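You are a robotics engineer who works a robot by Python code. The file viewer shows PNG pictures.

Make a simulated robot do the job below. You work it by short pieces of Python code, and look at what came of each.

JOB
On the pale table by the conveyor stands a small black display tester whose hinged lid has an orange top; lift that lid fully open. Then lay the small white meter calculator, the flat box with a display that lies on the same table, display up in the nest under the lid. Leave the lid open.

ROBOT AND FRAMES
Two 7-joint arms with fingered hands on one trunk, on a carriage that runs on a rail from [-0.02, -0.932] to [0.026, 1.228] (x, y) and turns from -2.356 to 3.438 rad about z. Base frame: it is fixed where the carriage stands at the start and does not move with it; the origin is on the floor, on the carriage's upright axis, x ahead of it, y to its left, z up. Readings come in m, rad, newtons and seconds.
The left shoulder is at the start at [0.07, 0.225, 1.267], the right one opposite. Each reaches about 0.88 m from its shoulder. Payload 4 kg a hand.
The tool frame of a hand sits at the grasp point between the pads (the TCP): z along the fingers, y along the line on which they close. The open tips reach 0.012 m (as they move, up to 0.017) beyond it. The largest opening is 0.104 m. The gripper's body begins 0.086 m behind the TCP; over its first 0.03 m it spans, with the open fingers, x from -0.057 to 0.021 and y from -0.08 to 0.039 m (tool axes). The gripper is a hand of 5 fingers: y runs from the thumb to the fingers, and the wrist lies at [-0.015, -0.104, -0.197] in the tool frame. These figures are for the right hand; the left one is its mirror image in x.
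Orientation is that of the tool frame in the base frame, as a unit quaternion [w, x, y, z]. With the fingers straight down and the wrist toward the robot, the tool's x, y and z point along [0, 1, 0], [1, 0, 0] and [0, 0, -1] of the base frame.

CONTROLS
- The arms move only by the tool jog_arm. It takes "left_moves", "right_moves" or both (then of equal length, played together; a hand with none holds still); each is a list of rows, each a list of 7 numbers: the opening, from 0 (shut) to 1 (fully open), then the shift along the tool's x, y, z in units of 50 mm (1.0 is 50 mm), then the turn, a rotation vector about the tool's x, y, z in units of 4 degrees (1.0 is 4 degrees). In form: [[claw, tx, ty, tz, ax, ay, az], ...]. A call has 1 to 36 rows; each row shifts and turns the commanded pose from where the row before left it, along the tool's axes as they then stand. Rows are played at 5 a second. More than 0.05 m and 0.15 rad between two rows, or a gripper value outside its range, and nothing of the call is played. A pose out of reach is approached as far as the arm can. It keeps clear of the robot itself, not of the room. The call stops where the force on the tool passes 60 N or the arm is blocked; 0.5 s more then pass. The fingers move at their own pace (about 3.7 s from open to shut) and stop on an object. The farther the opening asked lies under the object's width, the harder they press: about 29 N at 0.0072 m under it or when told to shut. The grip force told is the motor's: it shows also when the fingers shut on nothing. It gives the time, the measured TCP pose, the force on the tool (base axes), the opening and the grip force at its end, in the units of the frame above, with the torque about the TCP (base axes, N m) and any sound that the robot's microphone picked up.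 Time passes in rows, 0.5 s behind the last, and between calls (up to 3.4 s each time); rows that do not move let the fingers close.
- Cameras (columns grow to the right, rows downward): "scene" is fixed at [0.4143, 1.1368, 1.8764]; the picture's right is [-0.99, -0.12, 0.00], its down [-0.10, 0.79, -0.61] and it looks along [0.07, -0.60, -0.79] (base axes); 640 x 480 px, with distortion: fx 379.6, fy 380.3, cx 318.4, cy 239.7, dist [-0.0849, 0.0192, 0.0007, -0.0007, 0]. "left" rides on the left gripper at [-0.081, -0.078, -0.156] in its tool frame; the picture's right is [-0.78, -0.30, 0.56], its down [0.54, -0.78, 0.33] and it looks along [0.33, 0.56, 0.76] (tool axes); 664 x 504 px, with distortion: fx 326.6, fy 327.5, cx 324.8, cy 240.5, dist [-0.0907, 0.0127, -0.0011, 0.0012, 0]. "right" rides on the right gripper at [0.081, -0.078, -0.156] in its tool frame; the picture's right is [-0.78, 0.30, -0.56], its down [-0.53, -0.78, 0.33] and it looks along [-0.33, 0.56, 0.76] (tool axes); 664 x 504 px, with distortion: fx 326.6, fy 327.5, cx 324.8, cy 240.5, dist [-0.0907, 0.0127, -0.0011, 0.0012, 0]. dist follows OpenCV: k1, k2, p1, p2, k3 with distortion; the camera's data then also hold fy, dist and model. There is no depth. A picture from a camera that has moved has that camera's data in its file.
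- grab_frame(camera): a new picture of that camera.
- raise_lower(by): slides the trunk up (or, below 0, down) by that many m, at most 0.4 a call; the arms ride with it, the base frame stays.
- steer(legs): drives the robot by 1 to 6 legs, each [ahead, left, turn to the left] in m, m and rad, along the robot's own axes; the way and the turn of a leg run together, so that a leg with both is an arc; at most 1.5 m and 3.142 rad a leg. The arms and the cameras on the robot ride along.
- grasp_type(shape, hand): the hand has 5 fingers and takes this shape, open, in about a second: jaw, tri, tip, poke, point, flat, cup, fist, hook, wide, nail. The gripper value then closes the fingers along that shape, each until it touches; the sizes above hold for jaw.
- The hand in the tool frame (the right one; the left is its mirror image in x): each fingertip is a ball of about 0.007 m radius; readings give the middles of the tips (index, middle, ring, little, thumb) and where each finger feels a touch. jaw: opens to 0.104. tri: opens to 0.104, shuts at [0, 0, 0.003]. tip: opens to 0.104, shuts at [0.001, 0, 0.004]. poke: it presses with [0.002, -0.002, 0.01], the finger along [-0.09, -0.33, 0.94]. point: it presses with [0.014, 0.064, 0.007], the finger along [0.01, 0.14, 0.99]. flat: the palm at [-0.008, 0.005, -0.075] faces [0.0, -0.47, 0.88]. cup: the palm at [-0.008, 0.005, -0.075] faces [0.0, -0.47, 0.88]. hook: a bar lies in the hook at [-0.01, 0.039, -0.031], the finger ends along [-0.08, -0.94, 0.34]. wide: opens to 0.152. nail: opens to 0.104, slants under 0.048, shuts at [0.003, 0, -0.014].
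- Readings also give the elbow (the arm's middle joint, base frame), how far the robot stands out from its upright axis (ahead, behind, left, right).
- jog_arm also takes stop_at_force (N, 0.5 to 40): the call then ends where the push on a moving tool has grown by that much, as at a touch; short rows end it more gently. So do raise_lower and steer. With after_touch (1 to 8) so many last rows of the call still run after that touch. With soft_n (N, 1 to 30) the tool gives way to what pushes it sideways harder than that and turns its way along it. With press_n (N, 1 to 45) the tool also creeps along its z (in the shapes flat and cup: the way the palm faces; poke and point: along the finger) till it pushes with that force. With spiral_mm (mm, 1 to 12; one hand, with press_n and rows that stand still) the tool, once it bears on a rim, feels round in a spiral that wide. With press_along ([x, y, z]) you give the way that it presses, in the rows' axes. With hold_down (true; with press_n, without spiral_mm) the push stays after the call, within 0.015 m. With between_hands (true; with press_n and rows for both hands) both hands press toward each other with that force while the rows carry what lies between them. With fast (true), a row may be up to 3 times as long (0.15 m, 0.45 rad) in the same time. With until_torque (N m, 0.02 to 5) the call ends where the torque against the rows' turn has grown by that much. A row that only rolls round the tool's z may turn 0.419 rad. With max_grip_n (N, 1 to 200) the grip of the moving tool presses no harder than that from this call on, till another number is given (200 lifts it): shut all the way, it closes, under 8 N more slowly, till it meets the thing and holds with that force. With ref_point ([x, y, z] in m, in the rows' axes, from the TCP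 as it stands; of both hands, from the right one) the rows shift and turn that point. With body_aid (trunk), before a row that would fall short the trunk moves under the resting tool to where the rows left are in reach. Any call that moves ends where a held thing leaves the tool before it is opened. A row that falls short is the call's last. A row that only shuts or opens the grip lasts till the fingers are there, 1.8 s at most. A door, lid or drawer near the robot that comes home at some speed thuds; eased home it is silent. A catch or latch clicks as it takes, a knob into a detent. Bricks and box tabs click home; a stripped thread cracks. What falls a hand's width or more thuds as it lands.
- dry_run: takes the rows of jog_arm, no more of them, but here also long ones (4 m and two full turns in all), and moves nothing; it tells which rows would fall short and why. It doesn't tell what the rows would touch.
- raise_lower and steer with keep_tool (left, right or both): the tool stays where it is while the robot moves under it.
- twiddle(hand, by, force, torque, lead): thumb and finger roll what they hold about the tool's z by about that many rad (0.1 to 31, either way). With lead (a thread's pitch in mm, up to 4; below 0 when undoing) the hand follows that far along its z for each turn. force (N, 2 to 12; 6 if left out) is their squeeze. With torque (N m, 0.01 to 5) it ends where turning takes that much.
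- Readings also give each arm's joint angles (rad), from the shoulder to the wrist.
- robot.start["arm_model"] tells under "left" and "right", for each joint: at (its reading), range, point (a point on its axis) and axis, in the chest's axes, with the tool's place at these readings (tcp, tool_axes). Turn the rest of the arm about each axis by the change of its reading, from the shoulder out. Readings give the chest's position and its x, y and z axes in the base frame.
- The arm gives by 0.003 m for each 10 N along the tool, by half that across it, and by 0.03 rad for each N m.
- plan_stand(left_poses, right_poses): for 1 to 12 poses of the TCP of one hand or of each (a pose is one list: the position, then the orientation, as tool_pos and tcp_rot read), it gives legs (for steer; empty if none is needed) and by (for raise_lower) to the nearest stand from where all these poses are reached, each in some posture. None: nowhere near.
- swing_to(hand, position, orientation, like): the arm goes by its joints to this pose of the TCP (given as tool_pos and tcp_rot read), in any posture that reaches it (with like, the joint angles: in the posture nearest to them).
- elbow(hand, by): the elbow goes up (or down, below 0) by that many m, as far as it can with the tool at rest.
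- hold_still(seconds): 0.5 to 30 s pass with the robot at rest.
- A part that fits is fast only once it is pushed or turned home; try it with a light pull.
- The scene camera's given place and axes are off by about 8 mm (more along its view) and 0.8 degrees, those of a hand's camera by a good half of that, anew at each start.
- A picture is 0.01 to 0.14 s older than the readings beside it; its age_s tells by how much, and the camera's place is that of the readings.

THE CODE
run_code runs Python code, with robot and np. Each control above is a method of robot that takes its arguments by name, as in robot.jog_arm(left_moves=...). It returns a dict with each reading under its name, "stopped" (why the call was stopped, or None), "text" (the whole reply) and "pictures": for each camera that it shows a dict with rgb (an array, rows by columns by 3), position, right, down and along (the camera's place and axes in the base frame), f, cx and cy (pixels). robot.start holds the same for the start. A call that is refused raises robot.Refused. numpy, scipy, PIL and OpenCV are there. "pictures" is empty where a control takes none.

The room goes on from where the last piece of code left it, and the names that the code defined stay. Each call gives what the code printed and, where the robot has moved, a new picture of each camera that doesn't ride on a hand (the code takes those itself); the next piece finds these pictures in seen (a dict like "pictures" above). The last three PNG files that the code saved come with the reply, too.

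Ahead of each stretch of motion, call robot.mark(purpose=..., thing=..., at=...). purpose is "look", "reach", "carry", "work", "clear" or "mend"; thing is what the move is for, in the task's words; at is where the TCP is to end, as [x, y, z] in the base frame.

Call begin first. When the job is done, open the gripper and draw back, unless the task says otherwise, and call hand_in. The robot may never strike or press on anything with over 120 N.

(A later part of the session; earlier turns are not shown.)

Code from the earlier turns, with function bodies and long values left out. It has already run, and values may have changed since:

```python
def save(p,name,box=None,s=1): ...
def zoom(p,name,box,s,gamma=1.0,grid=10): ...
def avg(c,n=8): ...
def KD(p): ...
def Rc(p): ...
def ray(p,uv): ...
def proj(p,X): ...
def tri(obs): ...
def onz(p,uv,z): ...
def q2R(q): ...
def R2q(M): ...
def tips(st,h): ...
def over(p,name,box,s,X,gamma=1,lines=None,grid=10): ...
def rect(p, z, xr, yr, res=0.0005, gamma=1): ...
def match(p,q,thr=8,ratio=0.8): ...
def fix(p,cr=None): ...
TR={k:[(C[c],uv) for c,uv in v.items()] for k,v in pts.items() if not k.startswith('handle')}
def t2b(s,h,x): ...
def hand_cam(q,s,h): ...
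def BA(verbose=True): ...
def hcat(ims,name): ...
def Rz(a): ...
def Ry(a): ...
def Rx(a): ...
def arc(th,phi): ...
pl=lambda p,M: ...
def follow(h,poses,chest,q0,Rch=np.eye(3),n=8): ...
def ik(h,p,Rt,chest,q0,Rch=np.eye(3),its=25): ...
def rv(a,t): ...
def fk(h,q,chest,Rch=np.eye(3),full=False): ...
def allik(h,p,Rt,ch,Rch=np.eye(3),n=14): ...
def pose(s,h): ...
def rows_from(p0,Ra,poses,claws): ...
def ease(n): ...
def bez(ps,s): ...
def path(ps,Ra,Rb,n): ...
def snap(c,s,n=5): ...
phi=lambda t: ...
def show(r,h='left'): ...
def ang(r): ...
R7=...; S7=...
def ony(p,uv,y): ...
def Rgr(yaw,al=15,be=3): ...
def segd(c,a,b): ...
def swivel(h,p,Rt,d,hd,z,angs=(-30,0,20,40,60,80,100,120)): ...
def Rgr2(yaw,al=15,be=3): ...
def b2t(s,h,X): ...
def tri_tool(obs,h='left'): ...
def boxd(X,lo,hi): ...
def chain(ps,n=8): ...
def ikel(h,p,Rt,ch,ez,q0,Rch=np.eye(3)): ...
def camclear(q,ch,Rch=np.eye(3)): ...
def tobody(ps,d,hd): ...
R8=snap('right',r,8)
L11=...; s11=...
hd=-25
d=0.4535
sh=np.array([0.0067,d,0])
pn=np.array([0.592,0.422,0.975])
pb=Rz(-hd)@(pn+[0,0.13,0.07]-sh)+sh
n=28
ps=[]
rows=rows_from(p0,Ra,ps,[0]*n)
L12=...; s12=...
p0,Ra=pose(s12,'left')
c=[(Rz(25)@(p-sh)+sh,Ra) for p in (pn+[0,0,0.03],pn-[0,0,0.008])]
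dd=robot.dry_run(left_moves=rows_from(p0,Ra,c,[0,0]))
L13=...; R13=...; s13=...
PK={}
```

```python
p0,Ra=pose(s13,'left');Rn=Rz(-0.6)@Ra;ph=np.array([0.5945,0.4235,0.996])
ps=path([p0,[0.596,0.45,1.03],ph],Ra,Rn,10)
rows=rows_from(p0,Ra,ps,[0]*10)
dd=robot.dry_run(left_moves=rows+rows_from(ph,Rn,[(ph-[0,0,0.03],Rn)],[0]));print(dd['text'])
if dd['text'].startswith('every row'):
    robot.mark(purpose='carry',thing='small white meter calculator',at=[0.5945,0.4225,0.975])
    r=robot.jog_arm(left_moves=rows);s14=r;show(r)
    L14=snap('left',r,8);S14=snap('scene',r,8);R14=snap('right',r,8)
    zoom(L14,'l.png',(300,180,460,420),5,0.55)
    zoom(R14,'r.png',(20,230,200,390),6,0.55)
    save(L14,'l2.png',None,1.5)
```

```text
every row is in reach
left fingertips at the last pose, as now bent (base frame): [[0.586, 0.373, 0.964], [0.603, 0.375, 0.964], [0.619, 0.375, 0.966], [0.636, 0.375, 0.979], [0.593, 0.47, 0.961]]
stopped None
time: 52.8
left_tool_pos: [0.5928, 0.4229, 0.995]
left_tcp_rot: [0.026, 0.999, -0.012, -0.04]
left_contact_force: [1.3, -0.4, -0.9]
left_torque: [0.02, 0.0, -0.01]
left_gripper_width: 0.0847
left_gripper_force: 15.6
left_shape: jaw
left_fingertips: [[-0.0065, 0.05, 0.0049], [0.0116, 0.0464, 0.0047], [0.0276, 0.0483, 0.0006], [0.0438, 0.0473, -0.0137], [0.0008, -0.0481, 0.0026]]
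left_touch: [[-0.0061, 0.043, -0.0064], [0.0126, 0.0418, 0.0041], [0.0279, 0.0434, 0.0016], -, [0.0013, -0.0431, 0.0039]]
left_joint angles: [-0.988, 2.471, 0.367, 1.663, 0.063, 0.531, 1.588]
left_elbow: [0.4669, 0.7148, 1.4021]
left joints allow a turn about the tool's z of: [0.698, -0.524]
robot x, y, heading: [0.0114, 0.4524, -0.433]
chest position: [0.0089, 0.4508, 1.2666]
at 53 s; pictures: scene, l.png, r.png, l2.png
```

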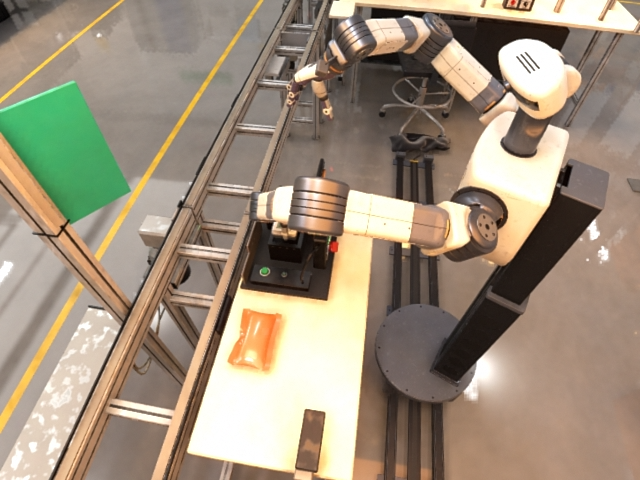

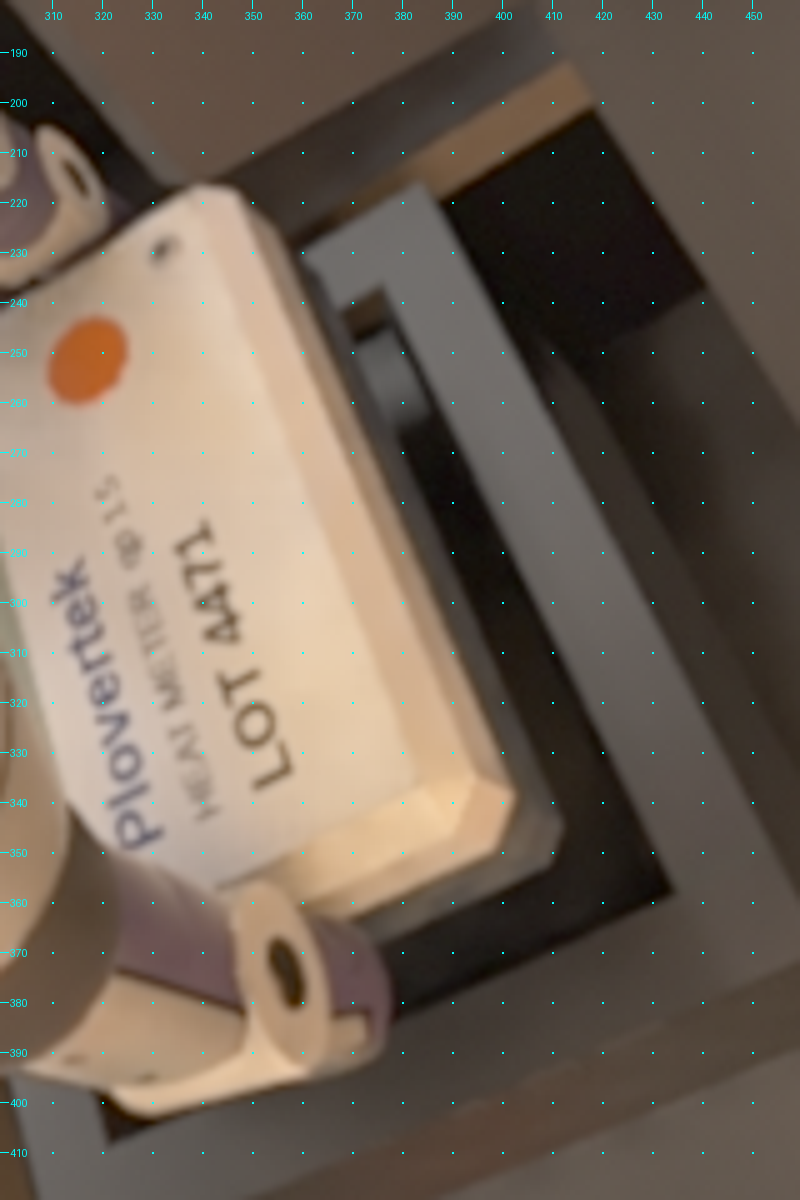

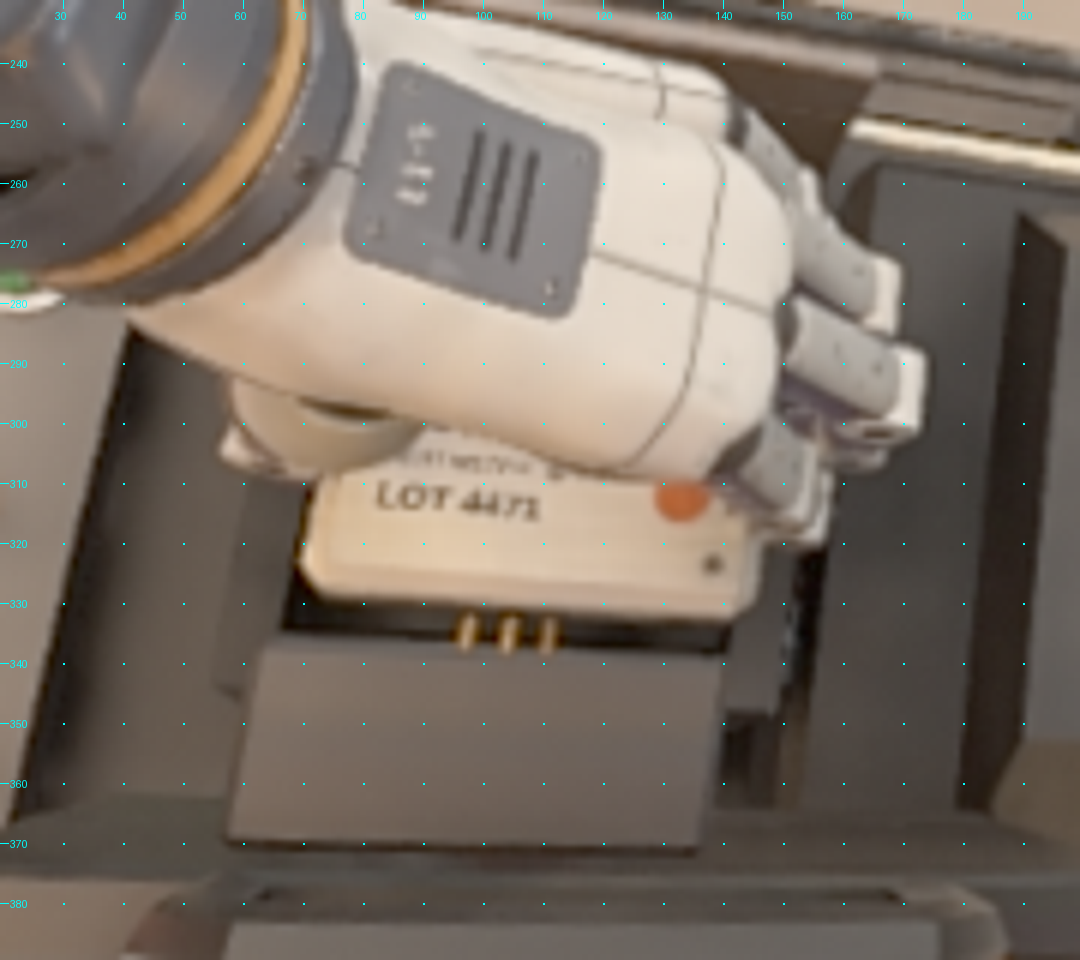

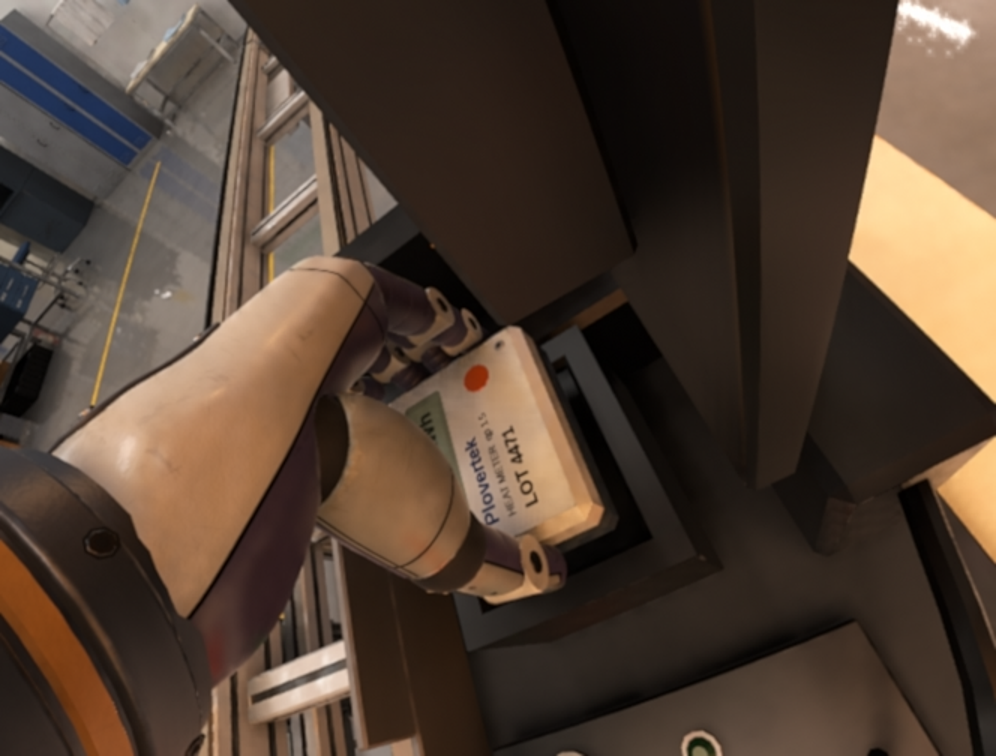

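```python
Lf=fix(L14);Rf=fix(R14);print(Lf['position'])
for z in (0.957,0.96,0.963):
    c=np.array([onz(Lf,uv,z) for uv in [(376.5,236.5),(434.5,357.5),(321,408.5)]]);print(z,c.ravel(),np.linalg.norm(c[0]-c[1]),np.linalg.norm(c[2]-c[1]),np.degrees(np.arctan2(*(c[1]-c[0])[[1,0]])),np.degrees(np.arctan2(*(c[2]-c[1])[[1,0]])))
for z in (0.968,0.972,0.976):
    c=np.array([onz(Lf,uv,z) for uv in [(363,234),(412.3,344),(410,352),(376,367.5)]]);print(z,c.ravel(),np.linalg.norm(c[0]-c[1]),np.degrees(np.arctan2(*(c[1]-c[0])[[1,0]])),np.degrees(np.arctan2(*(c[3]-c[2])[[1,0]])))
print(tri([(Lf,(331.7,229.5)),(Rf,(138.2,323.5))]),tri([(Lf,(317,251.7)),(Rf,(133,312.5))]))
zt=1.005
hcat([rect(p,z,(0.54,0.65),(0.36,0.49),0.00025,0.55) for p,z in ((Rf,0.96),(Rf,1.001),(fix(R13),0.96))],'t.png')
hcat([rect(p,z,(0.54,0.65),(0.36,0.49),0.00025,0.45) for p,z in ((Lf,0.96),(Lf,0.972),(Lf,1.001))],'t2.png')
```

```text
[0.5315 0.5107 1.152 ]
0.957 [0.5611 0.3811 0.957  0.5632 0.4713 0.957  0.6421 0.4698 0.957 ] 0.09023570205120558 0.07887265464566615 88.64388269348912 -1.0773137605128928
0.96 [0.5606 0.3831 0.96   0.5627 0.4719 0.96   0.6404 0.4704 0.96  ] 0.08884763973038994 0.07765938586659432 88.64388269348915 -1.077313760512899
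0.963 [0.5602 0.3851 0.963  0.5622 0.4725 0.963  0.6387 0.4711 0.963 ] 0.08745957740957434 0.0764461170875226 88.64388269348912 -1.0773137605128627
0.968 [0.5669 0.3807 0.968  0.5691 0.4619 0.968  0.5722 0.4652 0.968  0.594  0.4645 0.968 ] 0.08122252476689414 88.45275540483205 -1.840043744018464
0.972 [0.5662 0.3835 0.972  0.5683 0.4629 0.972  0.5713 0.4662 0.972  0.5927 0.4655 0.972 ] 0.07945705932195839 88.45275540483206 -1.8400437440183373
0.976 [0.5654 0.3863 0.976  0.5675 0.464  0.976  0.5705 0.4672 0.976  0.5913 0.4665 0.976 ] 0.07769159387702275 88.452755404832 -1.8400437440183575
(array([0.5753, 0.3896, 1.0022]), [[1.3, -1.0], [-0.1, -0.8]]) (array([0.5891, 0.3975, 1.0021]), [[1.4, -1.2], [-0.2, -0.8]])
at 53 s; pictures: t.png, t2.png
```

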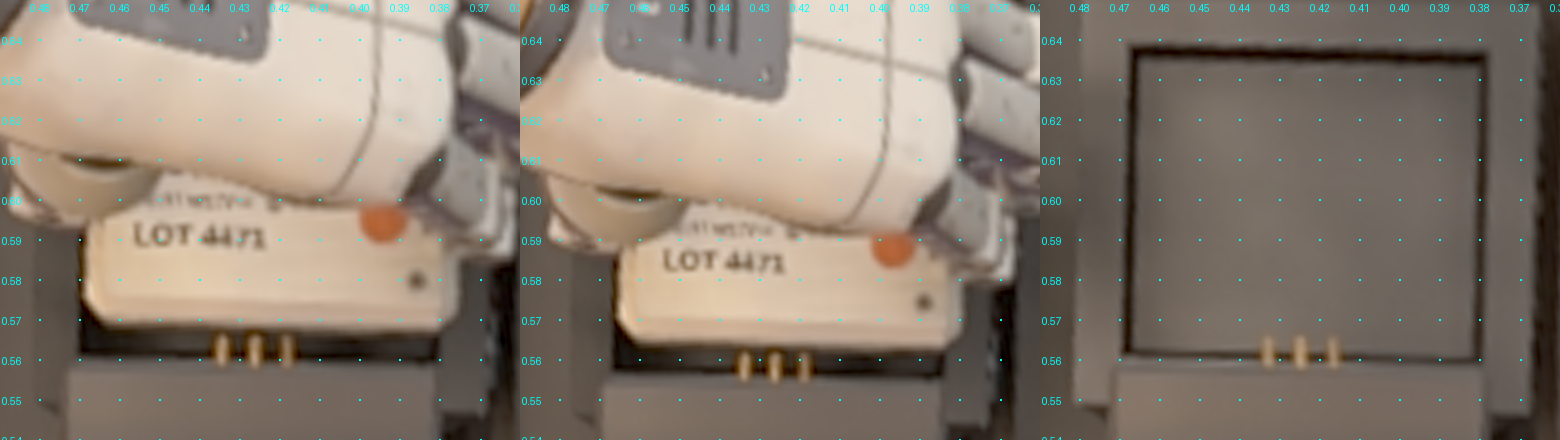

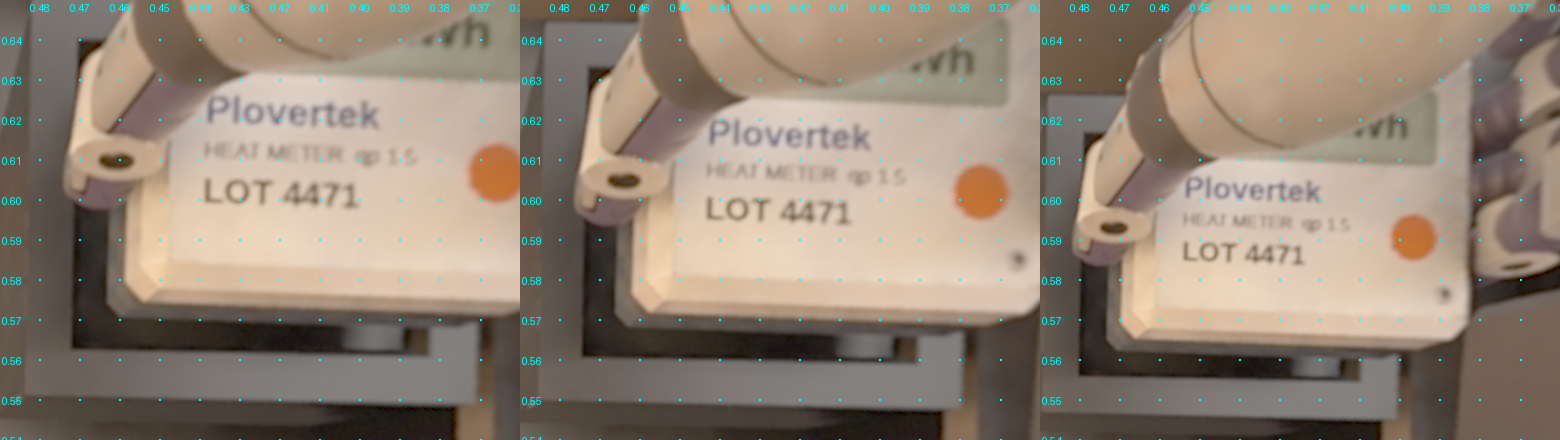

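```python
p0,Ra=pose(s14,'left');pe=p0+[-0.0018,0.0025,-0.009]
ps=path([p0,pe],Ra,Rz(0.2)@Ra,3)
r=robot.jog_arm(left_moves=rows_from(p0,Ra,ps,[0]*3),stop_at_force=4);s15=r;show(r)
L15=snap('left',r,8);R15=snap('right',r,8);Lf=fix(L15);Rf=fix(R15);dz=r['left_tool_pos'][2]-p0[2]
zoom(L15,'l.png',(300,180,460,420),5,0.45)
hcat([rect(p,z,(0.54,0.65),(0.36,0.49),0.0002,0.55) for p,z in ((Rf,0.96),(Rf,0.998+dz))],'t.png')
hcat([rect(p,z,(0.54,0.65),(0.36,0.49),0.0002,0.45) for p,z in ((Lf,0.959),(Lf,0.972+dz))],'t2.png')
```

```text
stopped None
time: 54.0
left_tool_pos: [0.5912, 0.4261, 0.9867]
left_tcp_rot: [0.026, 0.999, -0.012, -0.04]
left_contact_force: [-0.1, 0.0, -1.3]
left_torque: [0.01, 0.03, 0.01]
left_gripper_width: 0.0846
left_gripper_force: 16.2
left_shape: jaw
left_fingertips: [[-0.0065, 0.05, 0.0049], [0.0116, 0.0464, 0.0047], [0.0276, 0.0483, 0.0006], [0.0426, 0.0462, -0.014], [0.0001, -0.0473, 0.0021]]
left_touch: [[-0.0056, 0.0436, -0.005], [0.0117, 0.0429, 0.0039], [0.0262, 0.0432, 0.0013], -, [0.0004, -0.0421, 0.0042]]
left_joint angles: [-1.007, 2.461, 0.368, 1.667, 0.063, 0.517, 1.573]
left_elbow: [0.4703, 0.7161, 1.3945]
left joints allow a turn about the tool's z of: [0.524, -1.92]
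robot x, y, heading: [0.0114, 0.4524, -0.433]
chest position: [0.0089, 0.4509, 1.2666]
at 54 s; pictures: scene, l.png, t.png, t2.png
```

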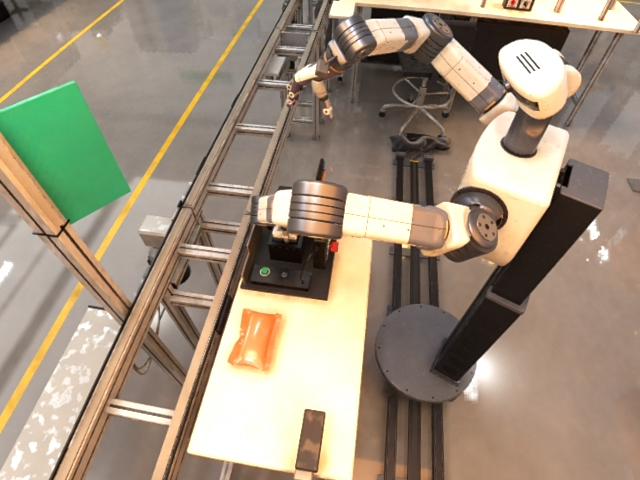

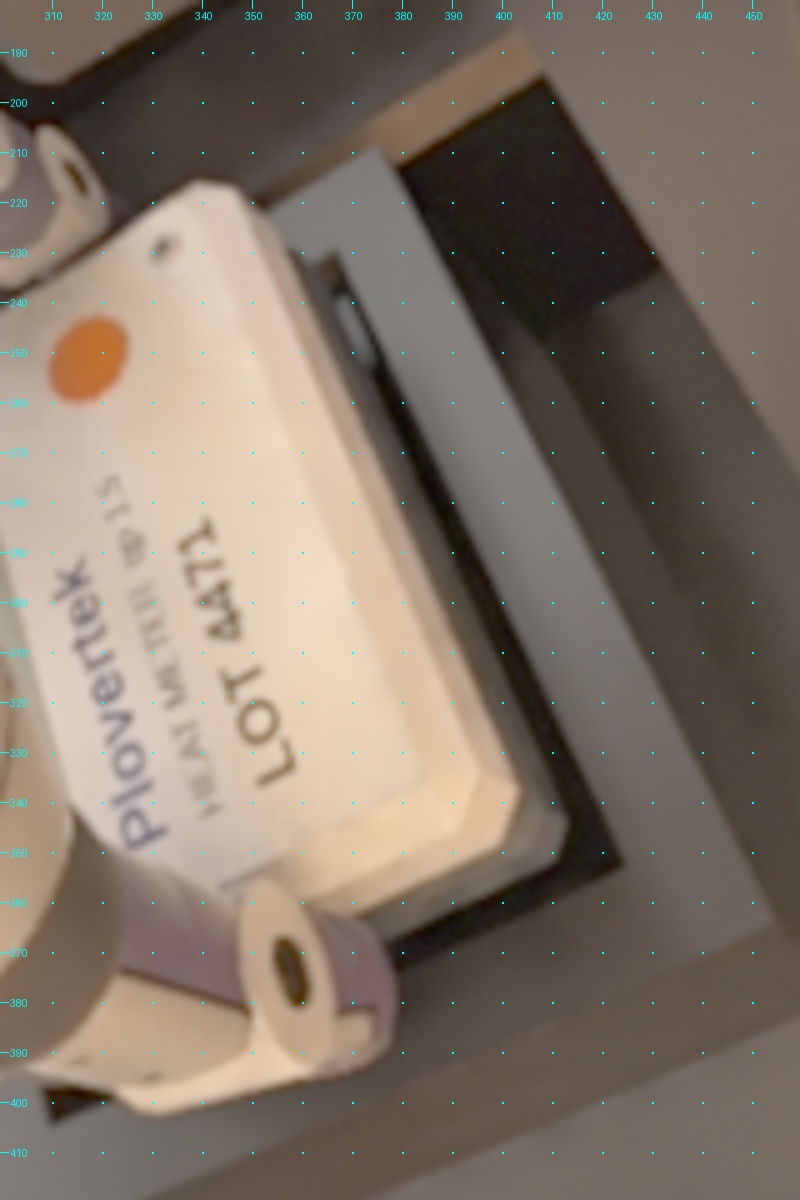

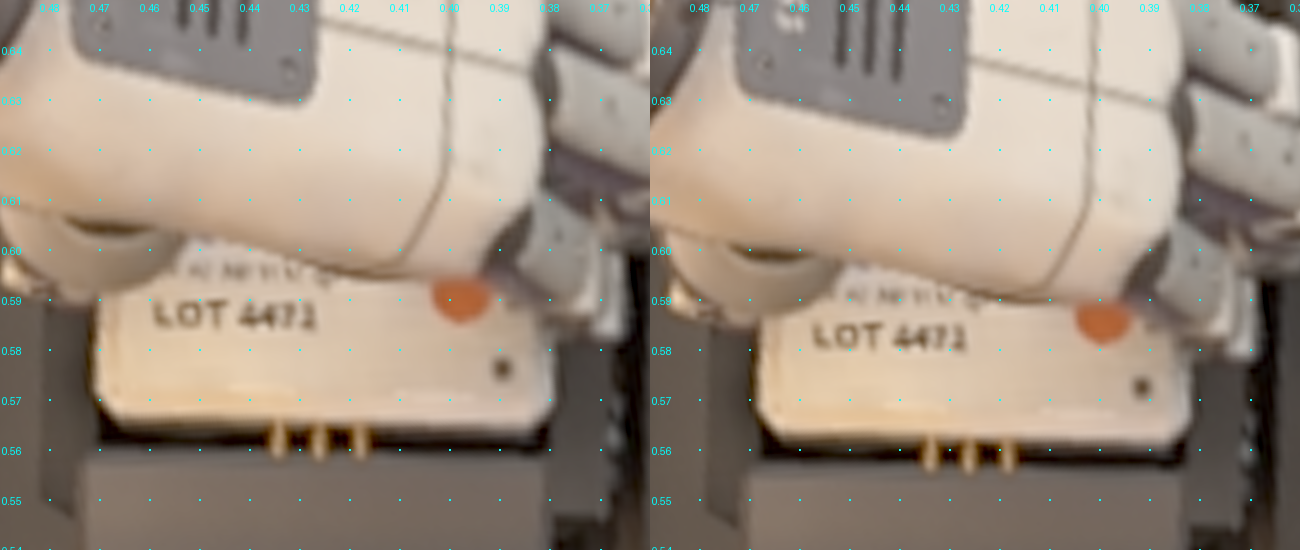

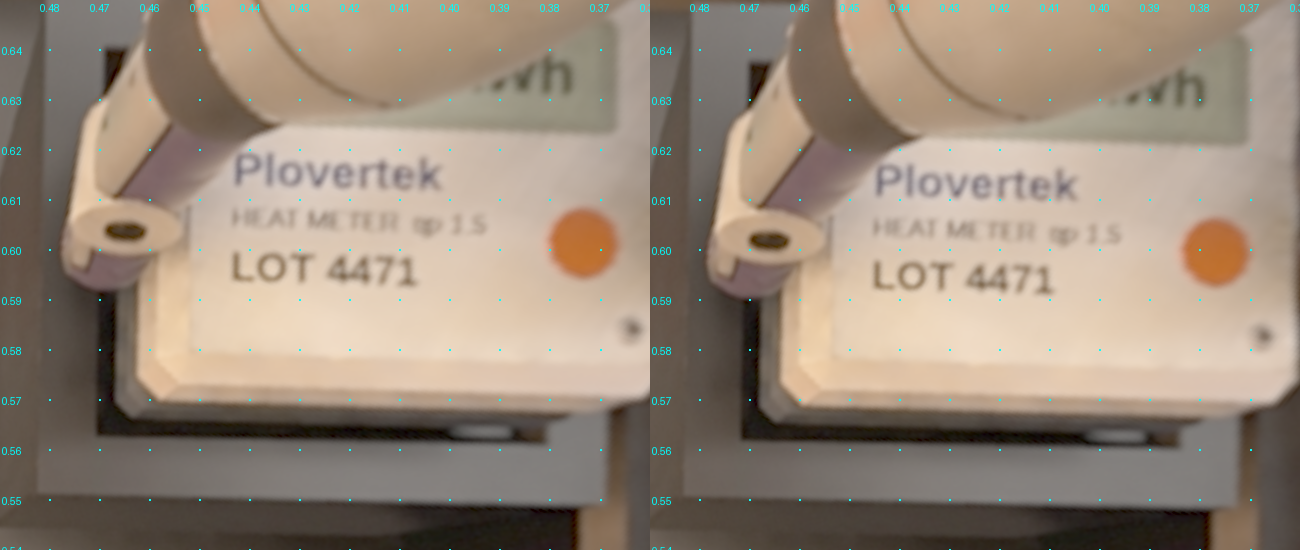

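```python
p0,Ra=pose(s15,'left')
ps=[(p0+[0,0,-0.002*i],Ra) for i in range(1,12)]
r=robot.jog_arm(left_moves=rows_from(p0,Ra,ps,[0]*len(ps)),stop_at_force=4);s16=r;show(r)
L16=snap('left',r,8);R16=snap('right',r,8);Lf=fix(L16);Rf=fix(R16)
zoom(L16,'l.png',(280,180,460,420),5,0.45)
zoom(R16,'r.png',(20,230,200,390),6,0.55)
```

```text
stopped stopped in row 8 (left hand): the force on the tool changed by as much as was asked; the commanded pose now lies on the row's line, as far along as the tool got
time: 56.0
left_tool_pos: [0.5923, 0.4249, 0.9771]
left_tcp_rot: [0.025, 0.999, -0.013, -0.038]
left_contact_force: [0.4, 0.1, 0.5]
left_torque: [-0.05, -0.01, 0.0]
left_gripper_width: 0.0844
left_gripper_force: 16.0
left_shape: jaw
left_fingertips: [[-0.0067, 0.0492, 0.0053], [0.0116, 0.0464, 0.0047], [0.0274, 0.0471, 0.0009], [0.0426, 0.0462, -0.014], [-0.0014, -0.0479, 0.0037]]
left_touch: [[-0.0062, 0.0424, -0.0061], [0.0119, 0.0417, 0.0036], [0.027, 0.042, 0.0], -, [-0.001, -0.0433, 0.0036]]
left_joint angles: [-1.035, 2.457, 0.38, 1.658, 0.065, 0.504, 1.555]
left_elbow: [0.471, 0.7164, 1.3855]
left joints allow a turn about the tool's z of: [0.524, -1.92]
robot x, y, heading: [0.0114, 0.4524, -0.433]
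chest position: [0.0088, 0.451, 1.2665]
stopped in row 8 (left hand): the force on the tool changed by as much as was asked; the commanded pose now lies on the row's line, as far along as the tool got
at 56 s; pictures: scene, l.png, r.png
```

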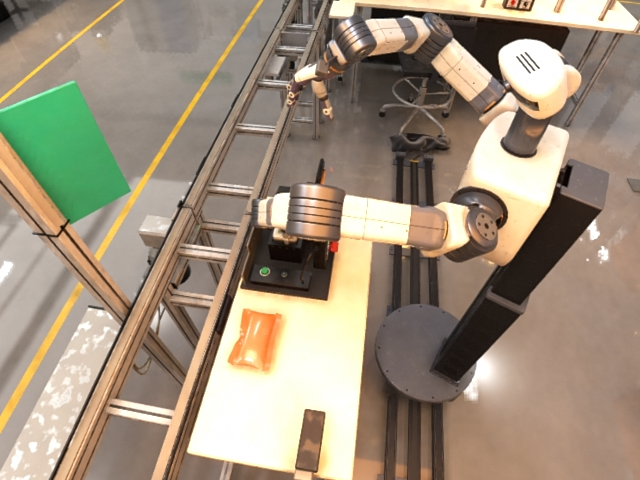

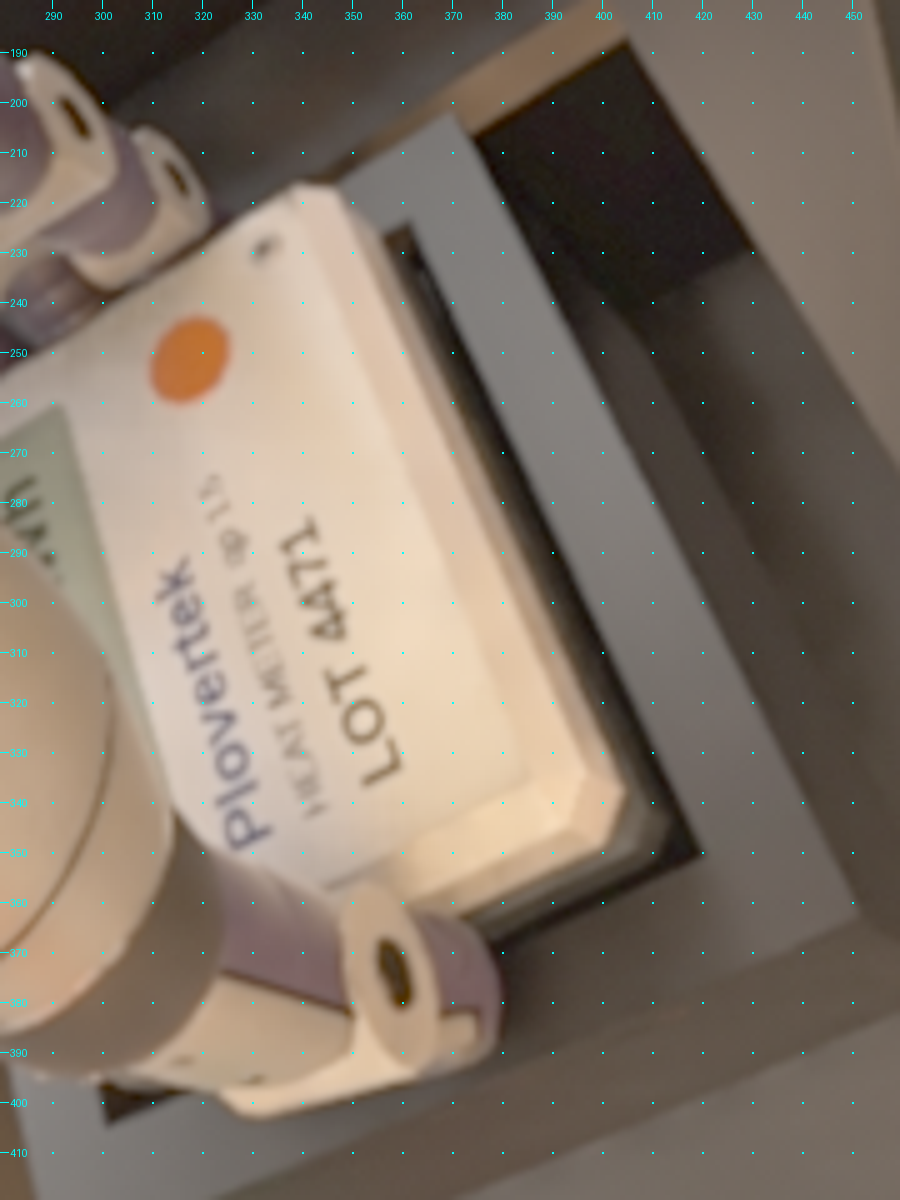

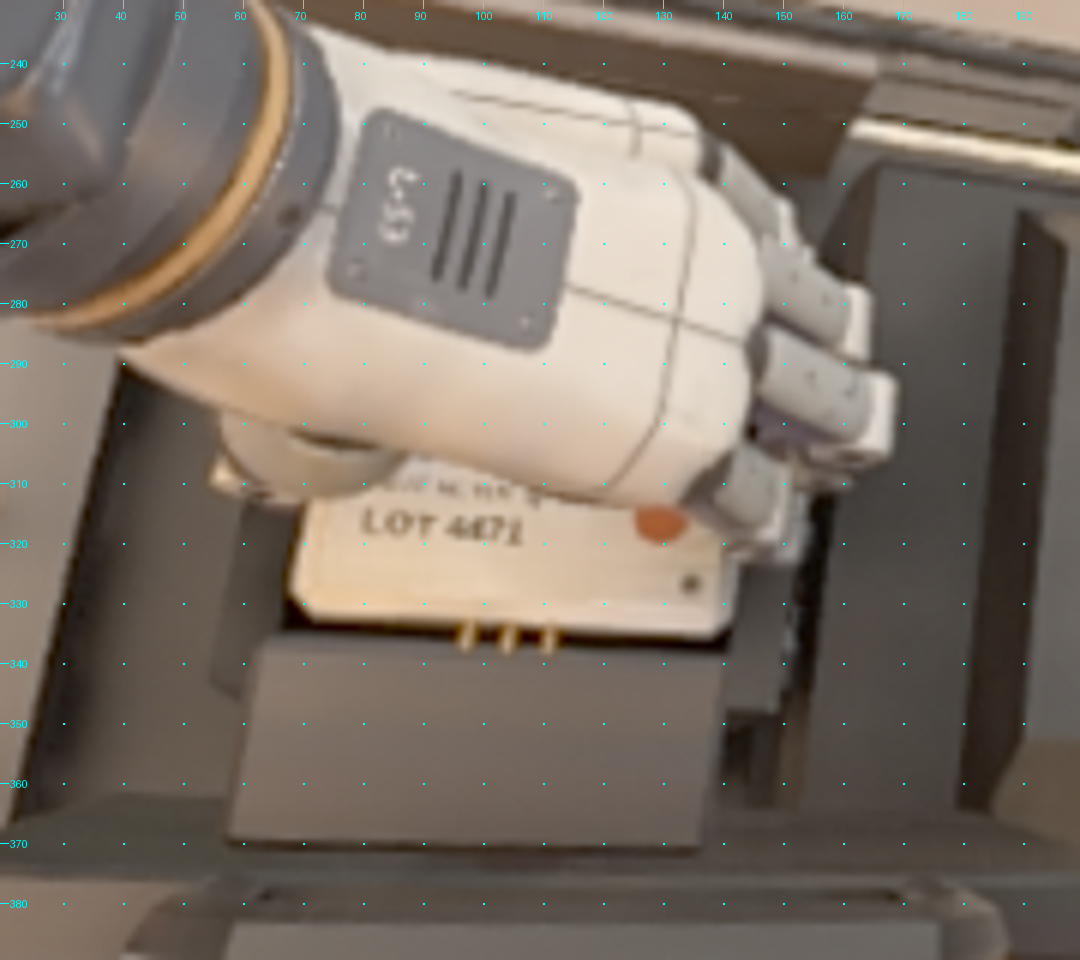

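```python
print('dot',tri([(Lf,(332,229.3)),(Rf,(134.3,326.5))]),'rim',tri([(Lf,(420,350.3)),(Rf,(66.5,334.3))]))
p0,Ra=pose(s16,'left');pe=p0+[0.0,0.22,0.13]
ps=path([p0,p0+[0.001,0,0.09],p0+[0.003,0.02,0.12],pe],Ra,Ra,12)
ps=[(p0,Ra)]*2+ps
rows=rows_from(p0,Ra,ps,[1]*len(ps));print([(p-p0).round(3).tolist() for p,_ in ps])
dd=robot.dry_run(left_moves=rows);print(dd['text'])
if dd['text'].startswith('every row'):
    robot.mark(purpose='clear',thing='small white meter calculator',at=[float(x) for x in pe])
    r=robot.jog_arm(left_moves=rows);s17=r;show(r)
    L17=snap('left',r,8);R17=snap('right',r,8);S17=snap('scene',r,8)
    zoom(R17,'r.png',(0,230,230,420),5,0.55)
    zoom(L17,'l.png',(200,0,460,240),4,0.55)
    hcat([rect(fix(p),z,(0.54,0.66),(0.36,0.49),0.00025,0.55) for p,z in ((R17,0.96),(R17,0.981),(R13,0.96))],'t.png')
```

```text
dot (array([0.5725, 0.3926, 0.9859]), [[0.2, -0.2], [-0.0, -0.1]]) rim (array([0.562 , 0.4704, 0.9586]), [[0.3, -0.3], [-0.0, -0.2]])
[[0.0, 0.0, 0.0], [0.0, 0.0, 0.0], [0.0, 0.0, 0.01], [0.0, 0.001, 0.025], [0.001, 0.003, 0.042], [0.001, 0.008, 0.061], [0.001, 0.018, 0.079], [0.001, 0.035, 0.095], [0.002, 0.06, 0.107], [0.001, 0.093, 0.116], [0.001, 0.13, 0.123], [0.001, 0.167, 0.126], [0.0, 0.199, 0.129], [0.0, 0.22, 0.13]]
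every row is in reach
left fingertips at the last pose, as now bent (base frame): [[0.583, 0.596, 1.104], [0.602, 0.598, 1.104], [0.617, 0.598, 1.106], [0.634, 0.599, 1.119], [0.59, 0.693, 1.101]]
stopped None
time: 60.0
left_tool_pos: [0.591, 0.6459, 1.1056]
left_tcp_rot: [0.027, 0.999, -0.011, -0.037]
left_contact_force: [0.2, 0.9, 0.2]
left_torque: [-0.01, -0.01, 0.0]
left_gripper_width: 0.102
left_gripper_force: 0.1
left_shape: jaw
left_fingertips: [[-0.0054, 0.0583, 0.0027], [0.0109, 0.059, 0.0035], [0.0275, 0.0593, 0.0004], [0.0431, 0.0571, -0.0191], [0.0007, -0.0591, 0.0014]]
left_joint angles: [-0.283, 2.131, -0.171, 1.656, -0.204, 1.028, 1.576]
left_elbow: [0.3532, 0.8593, 1.4334]
left joints allow a turn about the tool's z of: [5.236, -1.047]
robot x, y, heading: [0.0114, 0.4524, -0.433]
chest position: [0.0088, 0.4511, 1.2665]
at 60 s; pictures: scene, r.png, l.png, t.png
```

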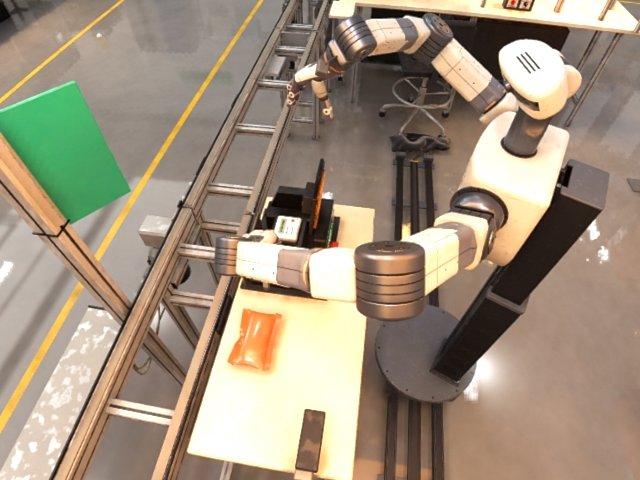

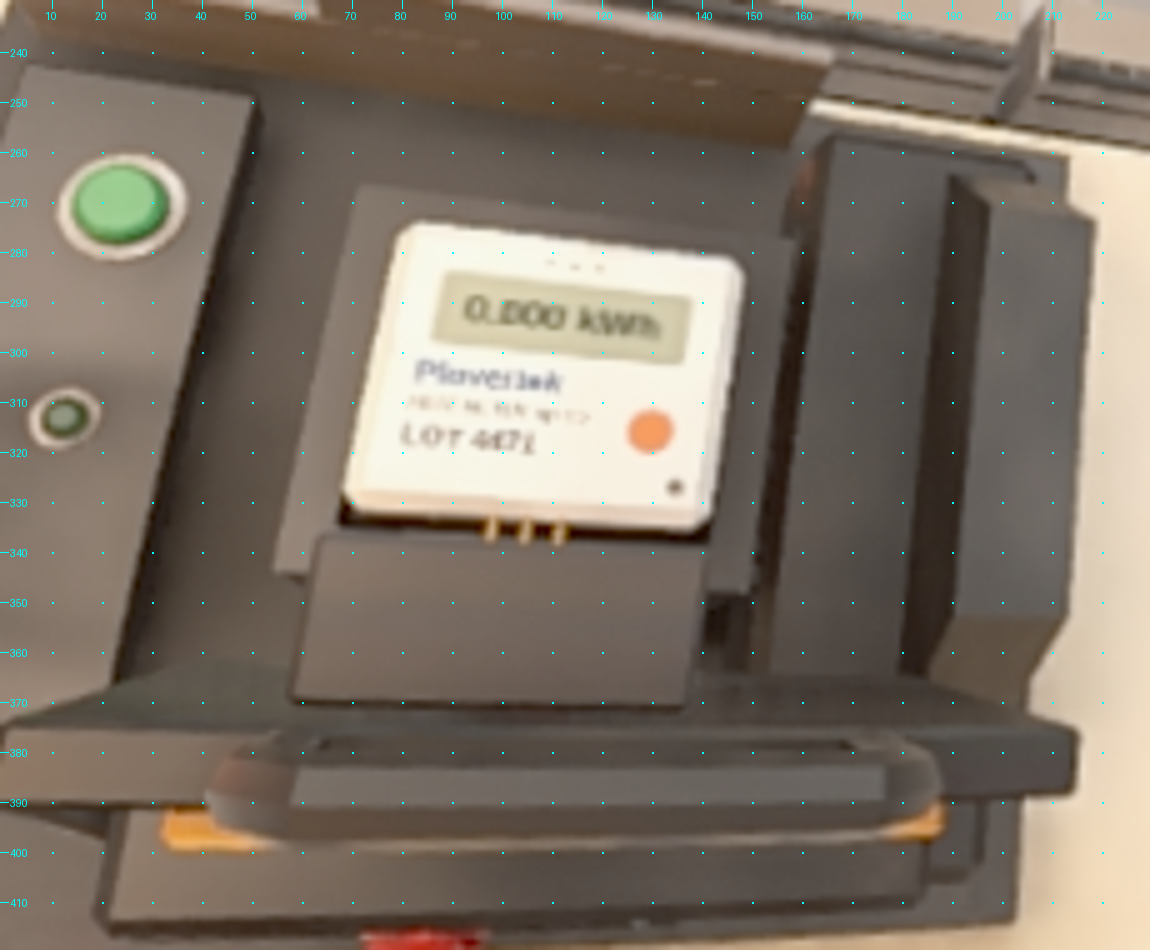

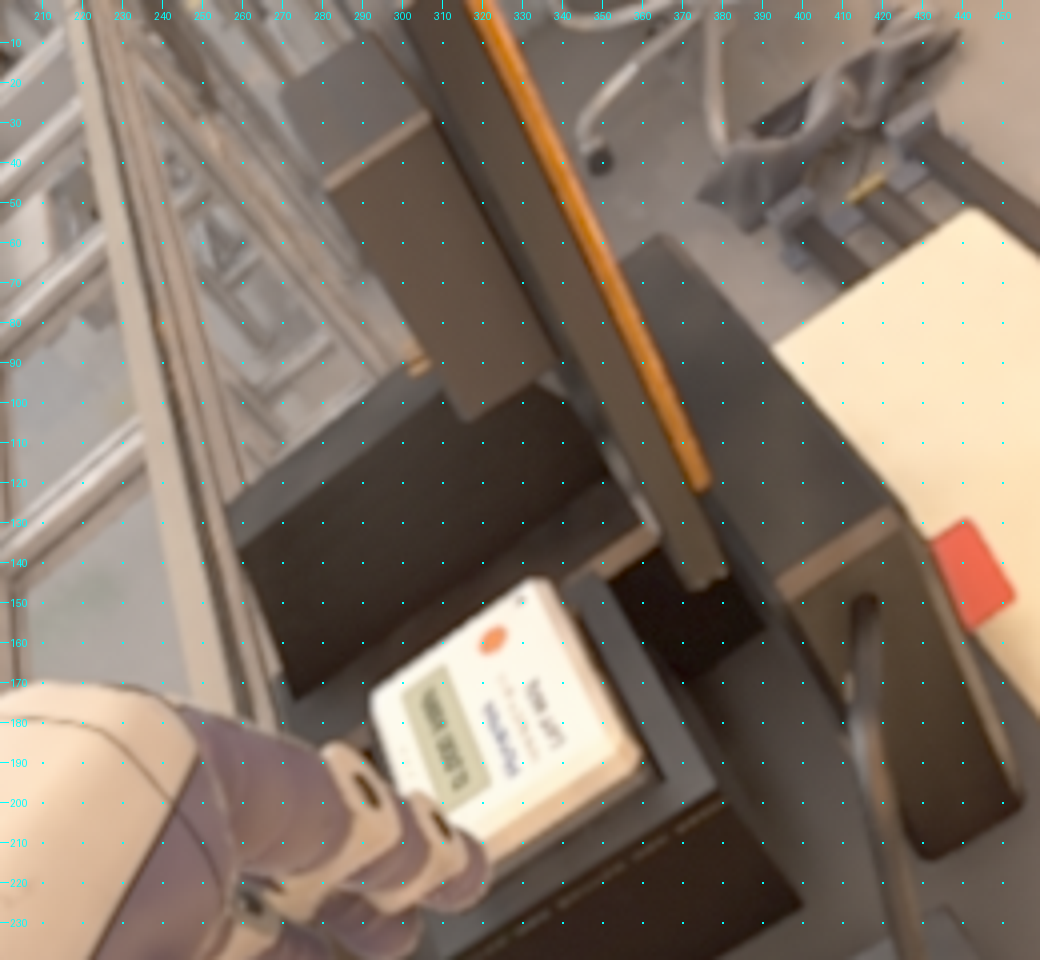

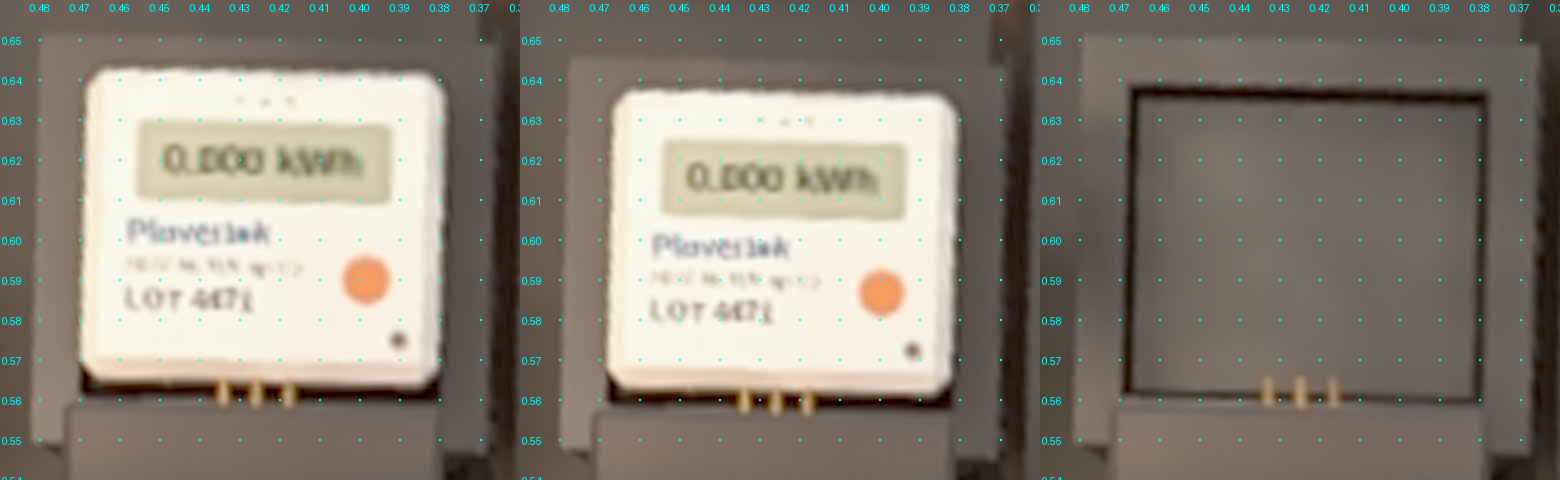

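```python
Lf=fix(L17);Rf=fix(R17)
for n,a,b in (('dot',(329.5,149.3),(134.4,326.9)),('btn',(322.5,159.5),(129.6,315.6)),('disp nr',(310.7,165.3),(136.3,302.5)),('disp fr',(299.8,172.5),(138.2,289)),('disp nl',(322.5,195.5),(85.3,297.5)),('rim nl',(378.5,195.5),(54.2,344)),('rim nr',(347,141.5),(149.5,348.5))):
    print(n,*tri([(Lf,a),(Rf,b)]))
hcat([zoom(p,'s.png',(255,150,345,255),7,0.6) for p in (S7,S17)],'t.png')
```

```text
dot [0.5716 0.3926 0.987 ] [[-0.1, 0.0], [-0.0, 0.1]]
btn [0.5861 0.4    0.9863] [[-0.1, 0.1], [-0.0, 0.1]]
disp nr [0.6043 0.3938 0.985 ] [[-0.2, 0.1], [-0.0, 0.2]]
disp fr [0.6224 0.3937 0.9861] [[-0.4, 0.2], [-0.0, 0.5]]
disp nl [0.6054 0.4549 0.9867] [[-0.2, 0.1], [-0.0, 0.2]]
rim nl [0.5493 0.482  0.9607] [[0.1, -0.0], [0.0, -0.1]]
rim nr [0.5476 0.3681 0.96  ] [[0.8, -0.5], [0.1, -1.0]]
at 60 s; pictures: s.png, t.png
```

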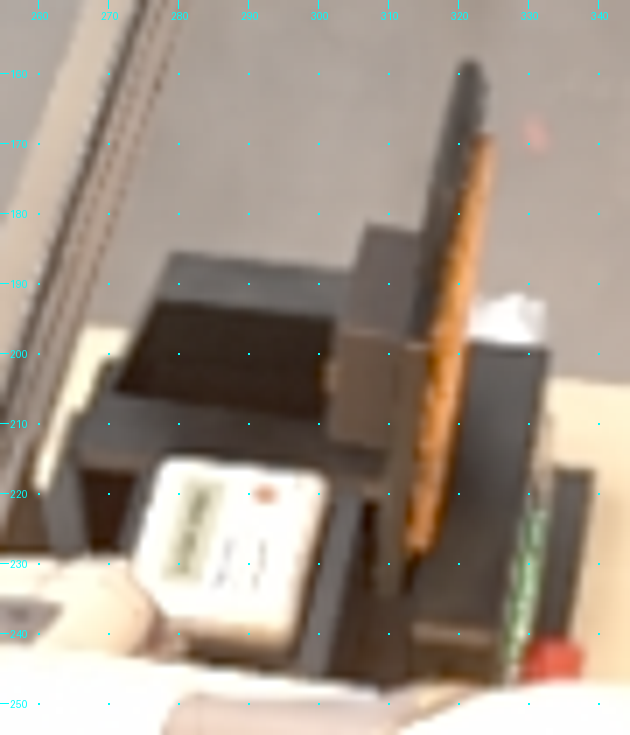

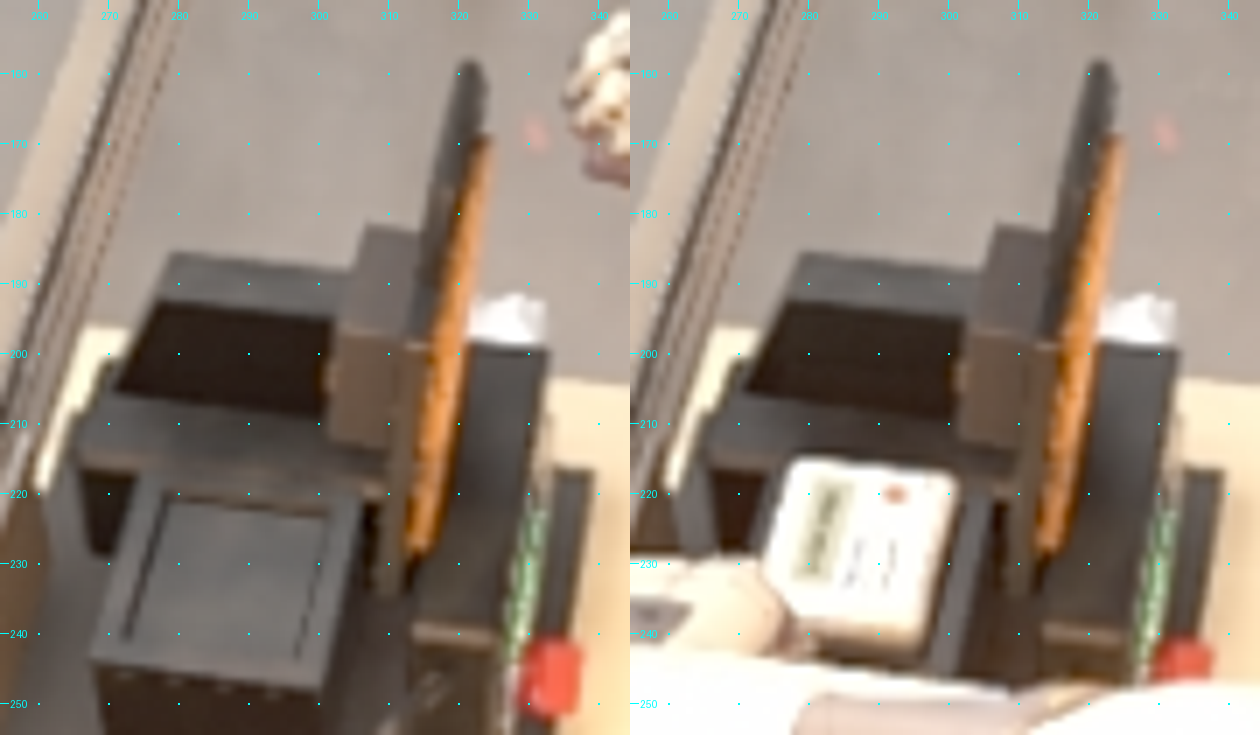

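Request:
hand_in()

```text
Handed in.
```

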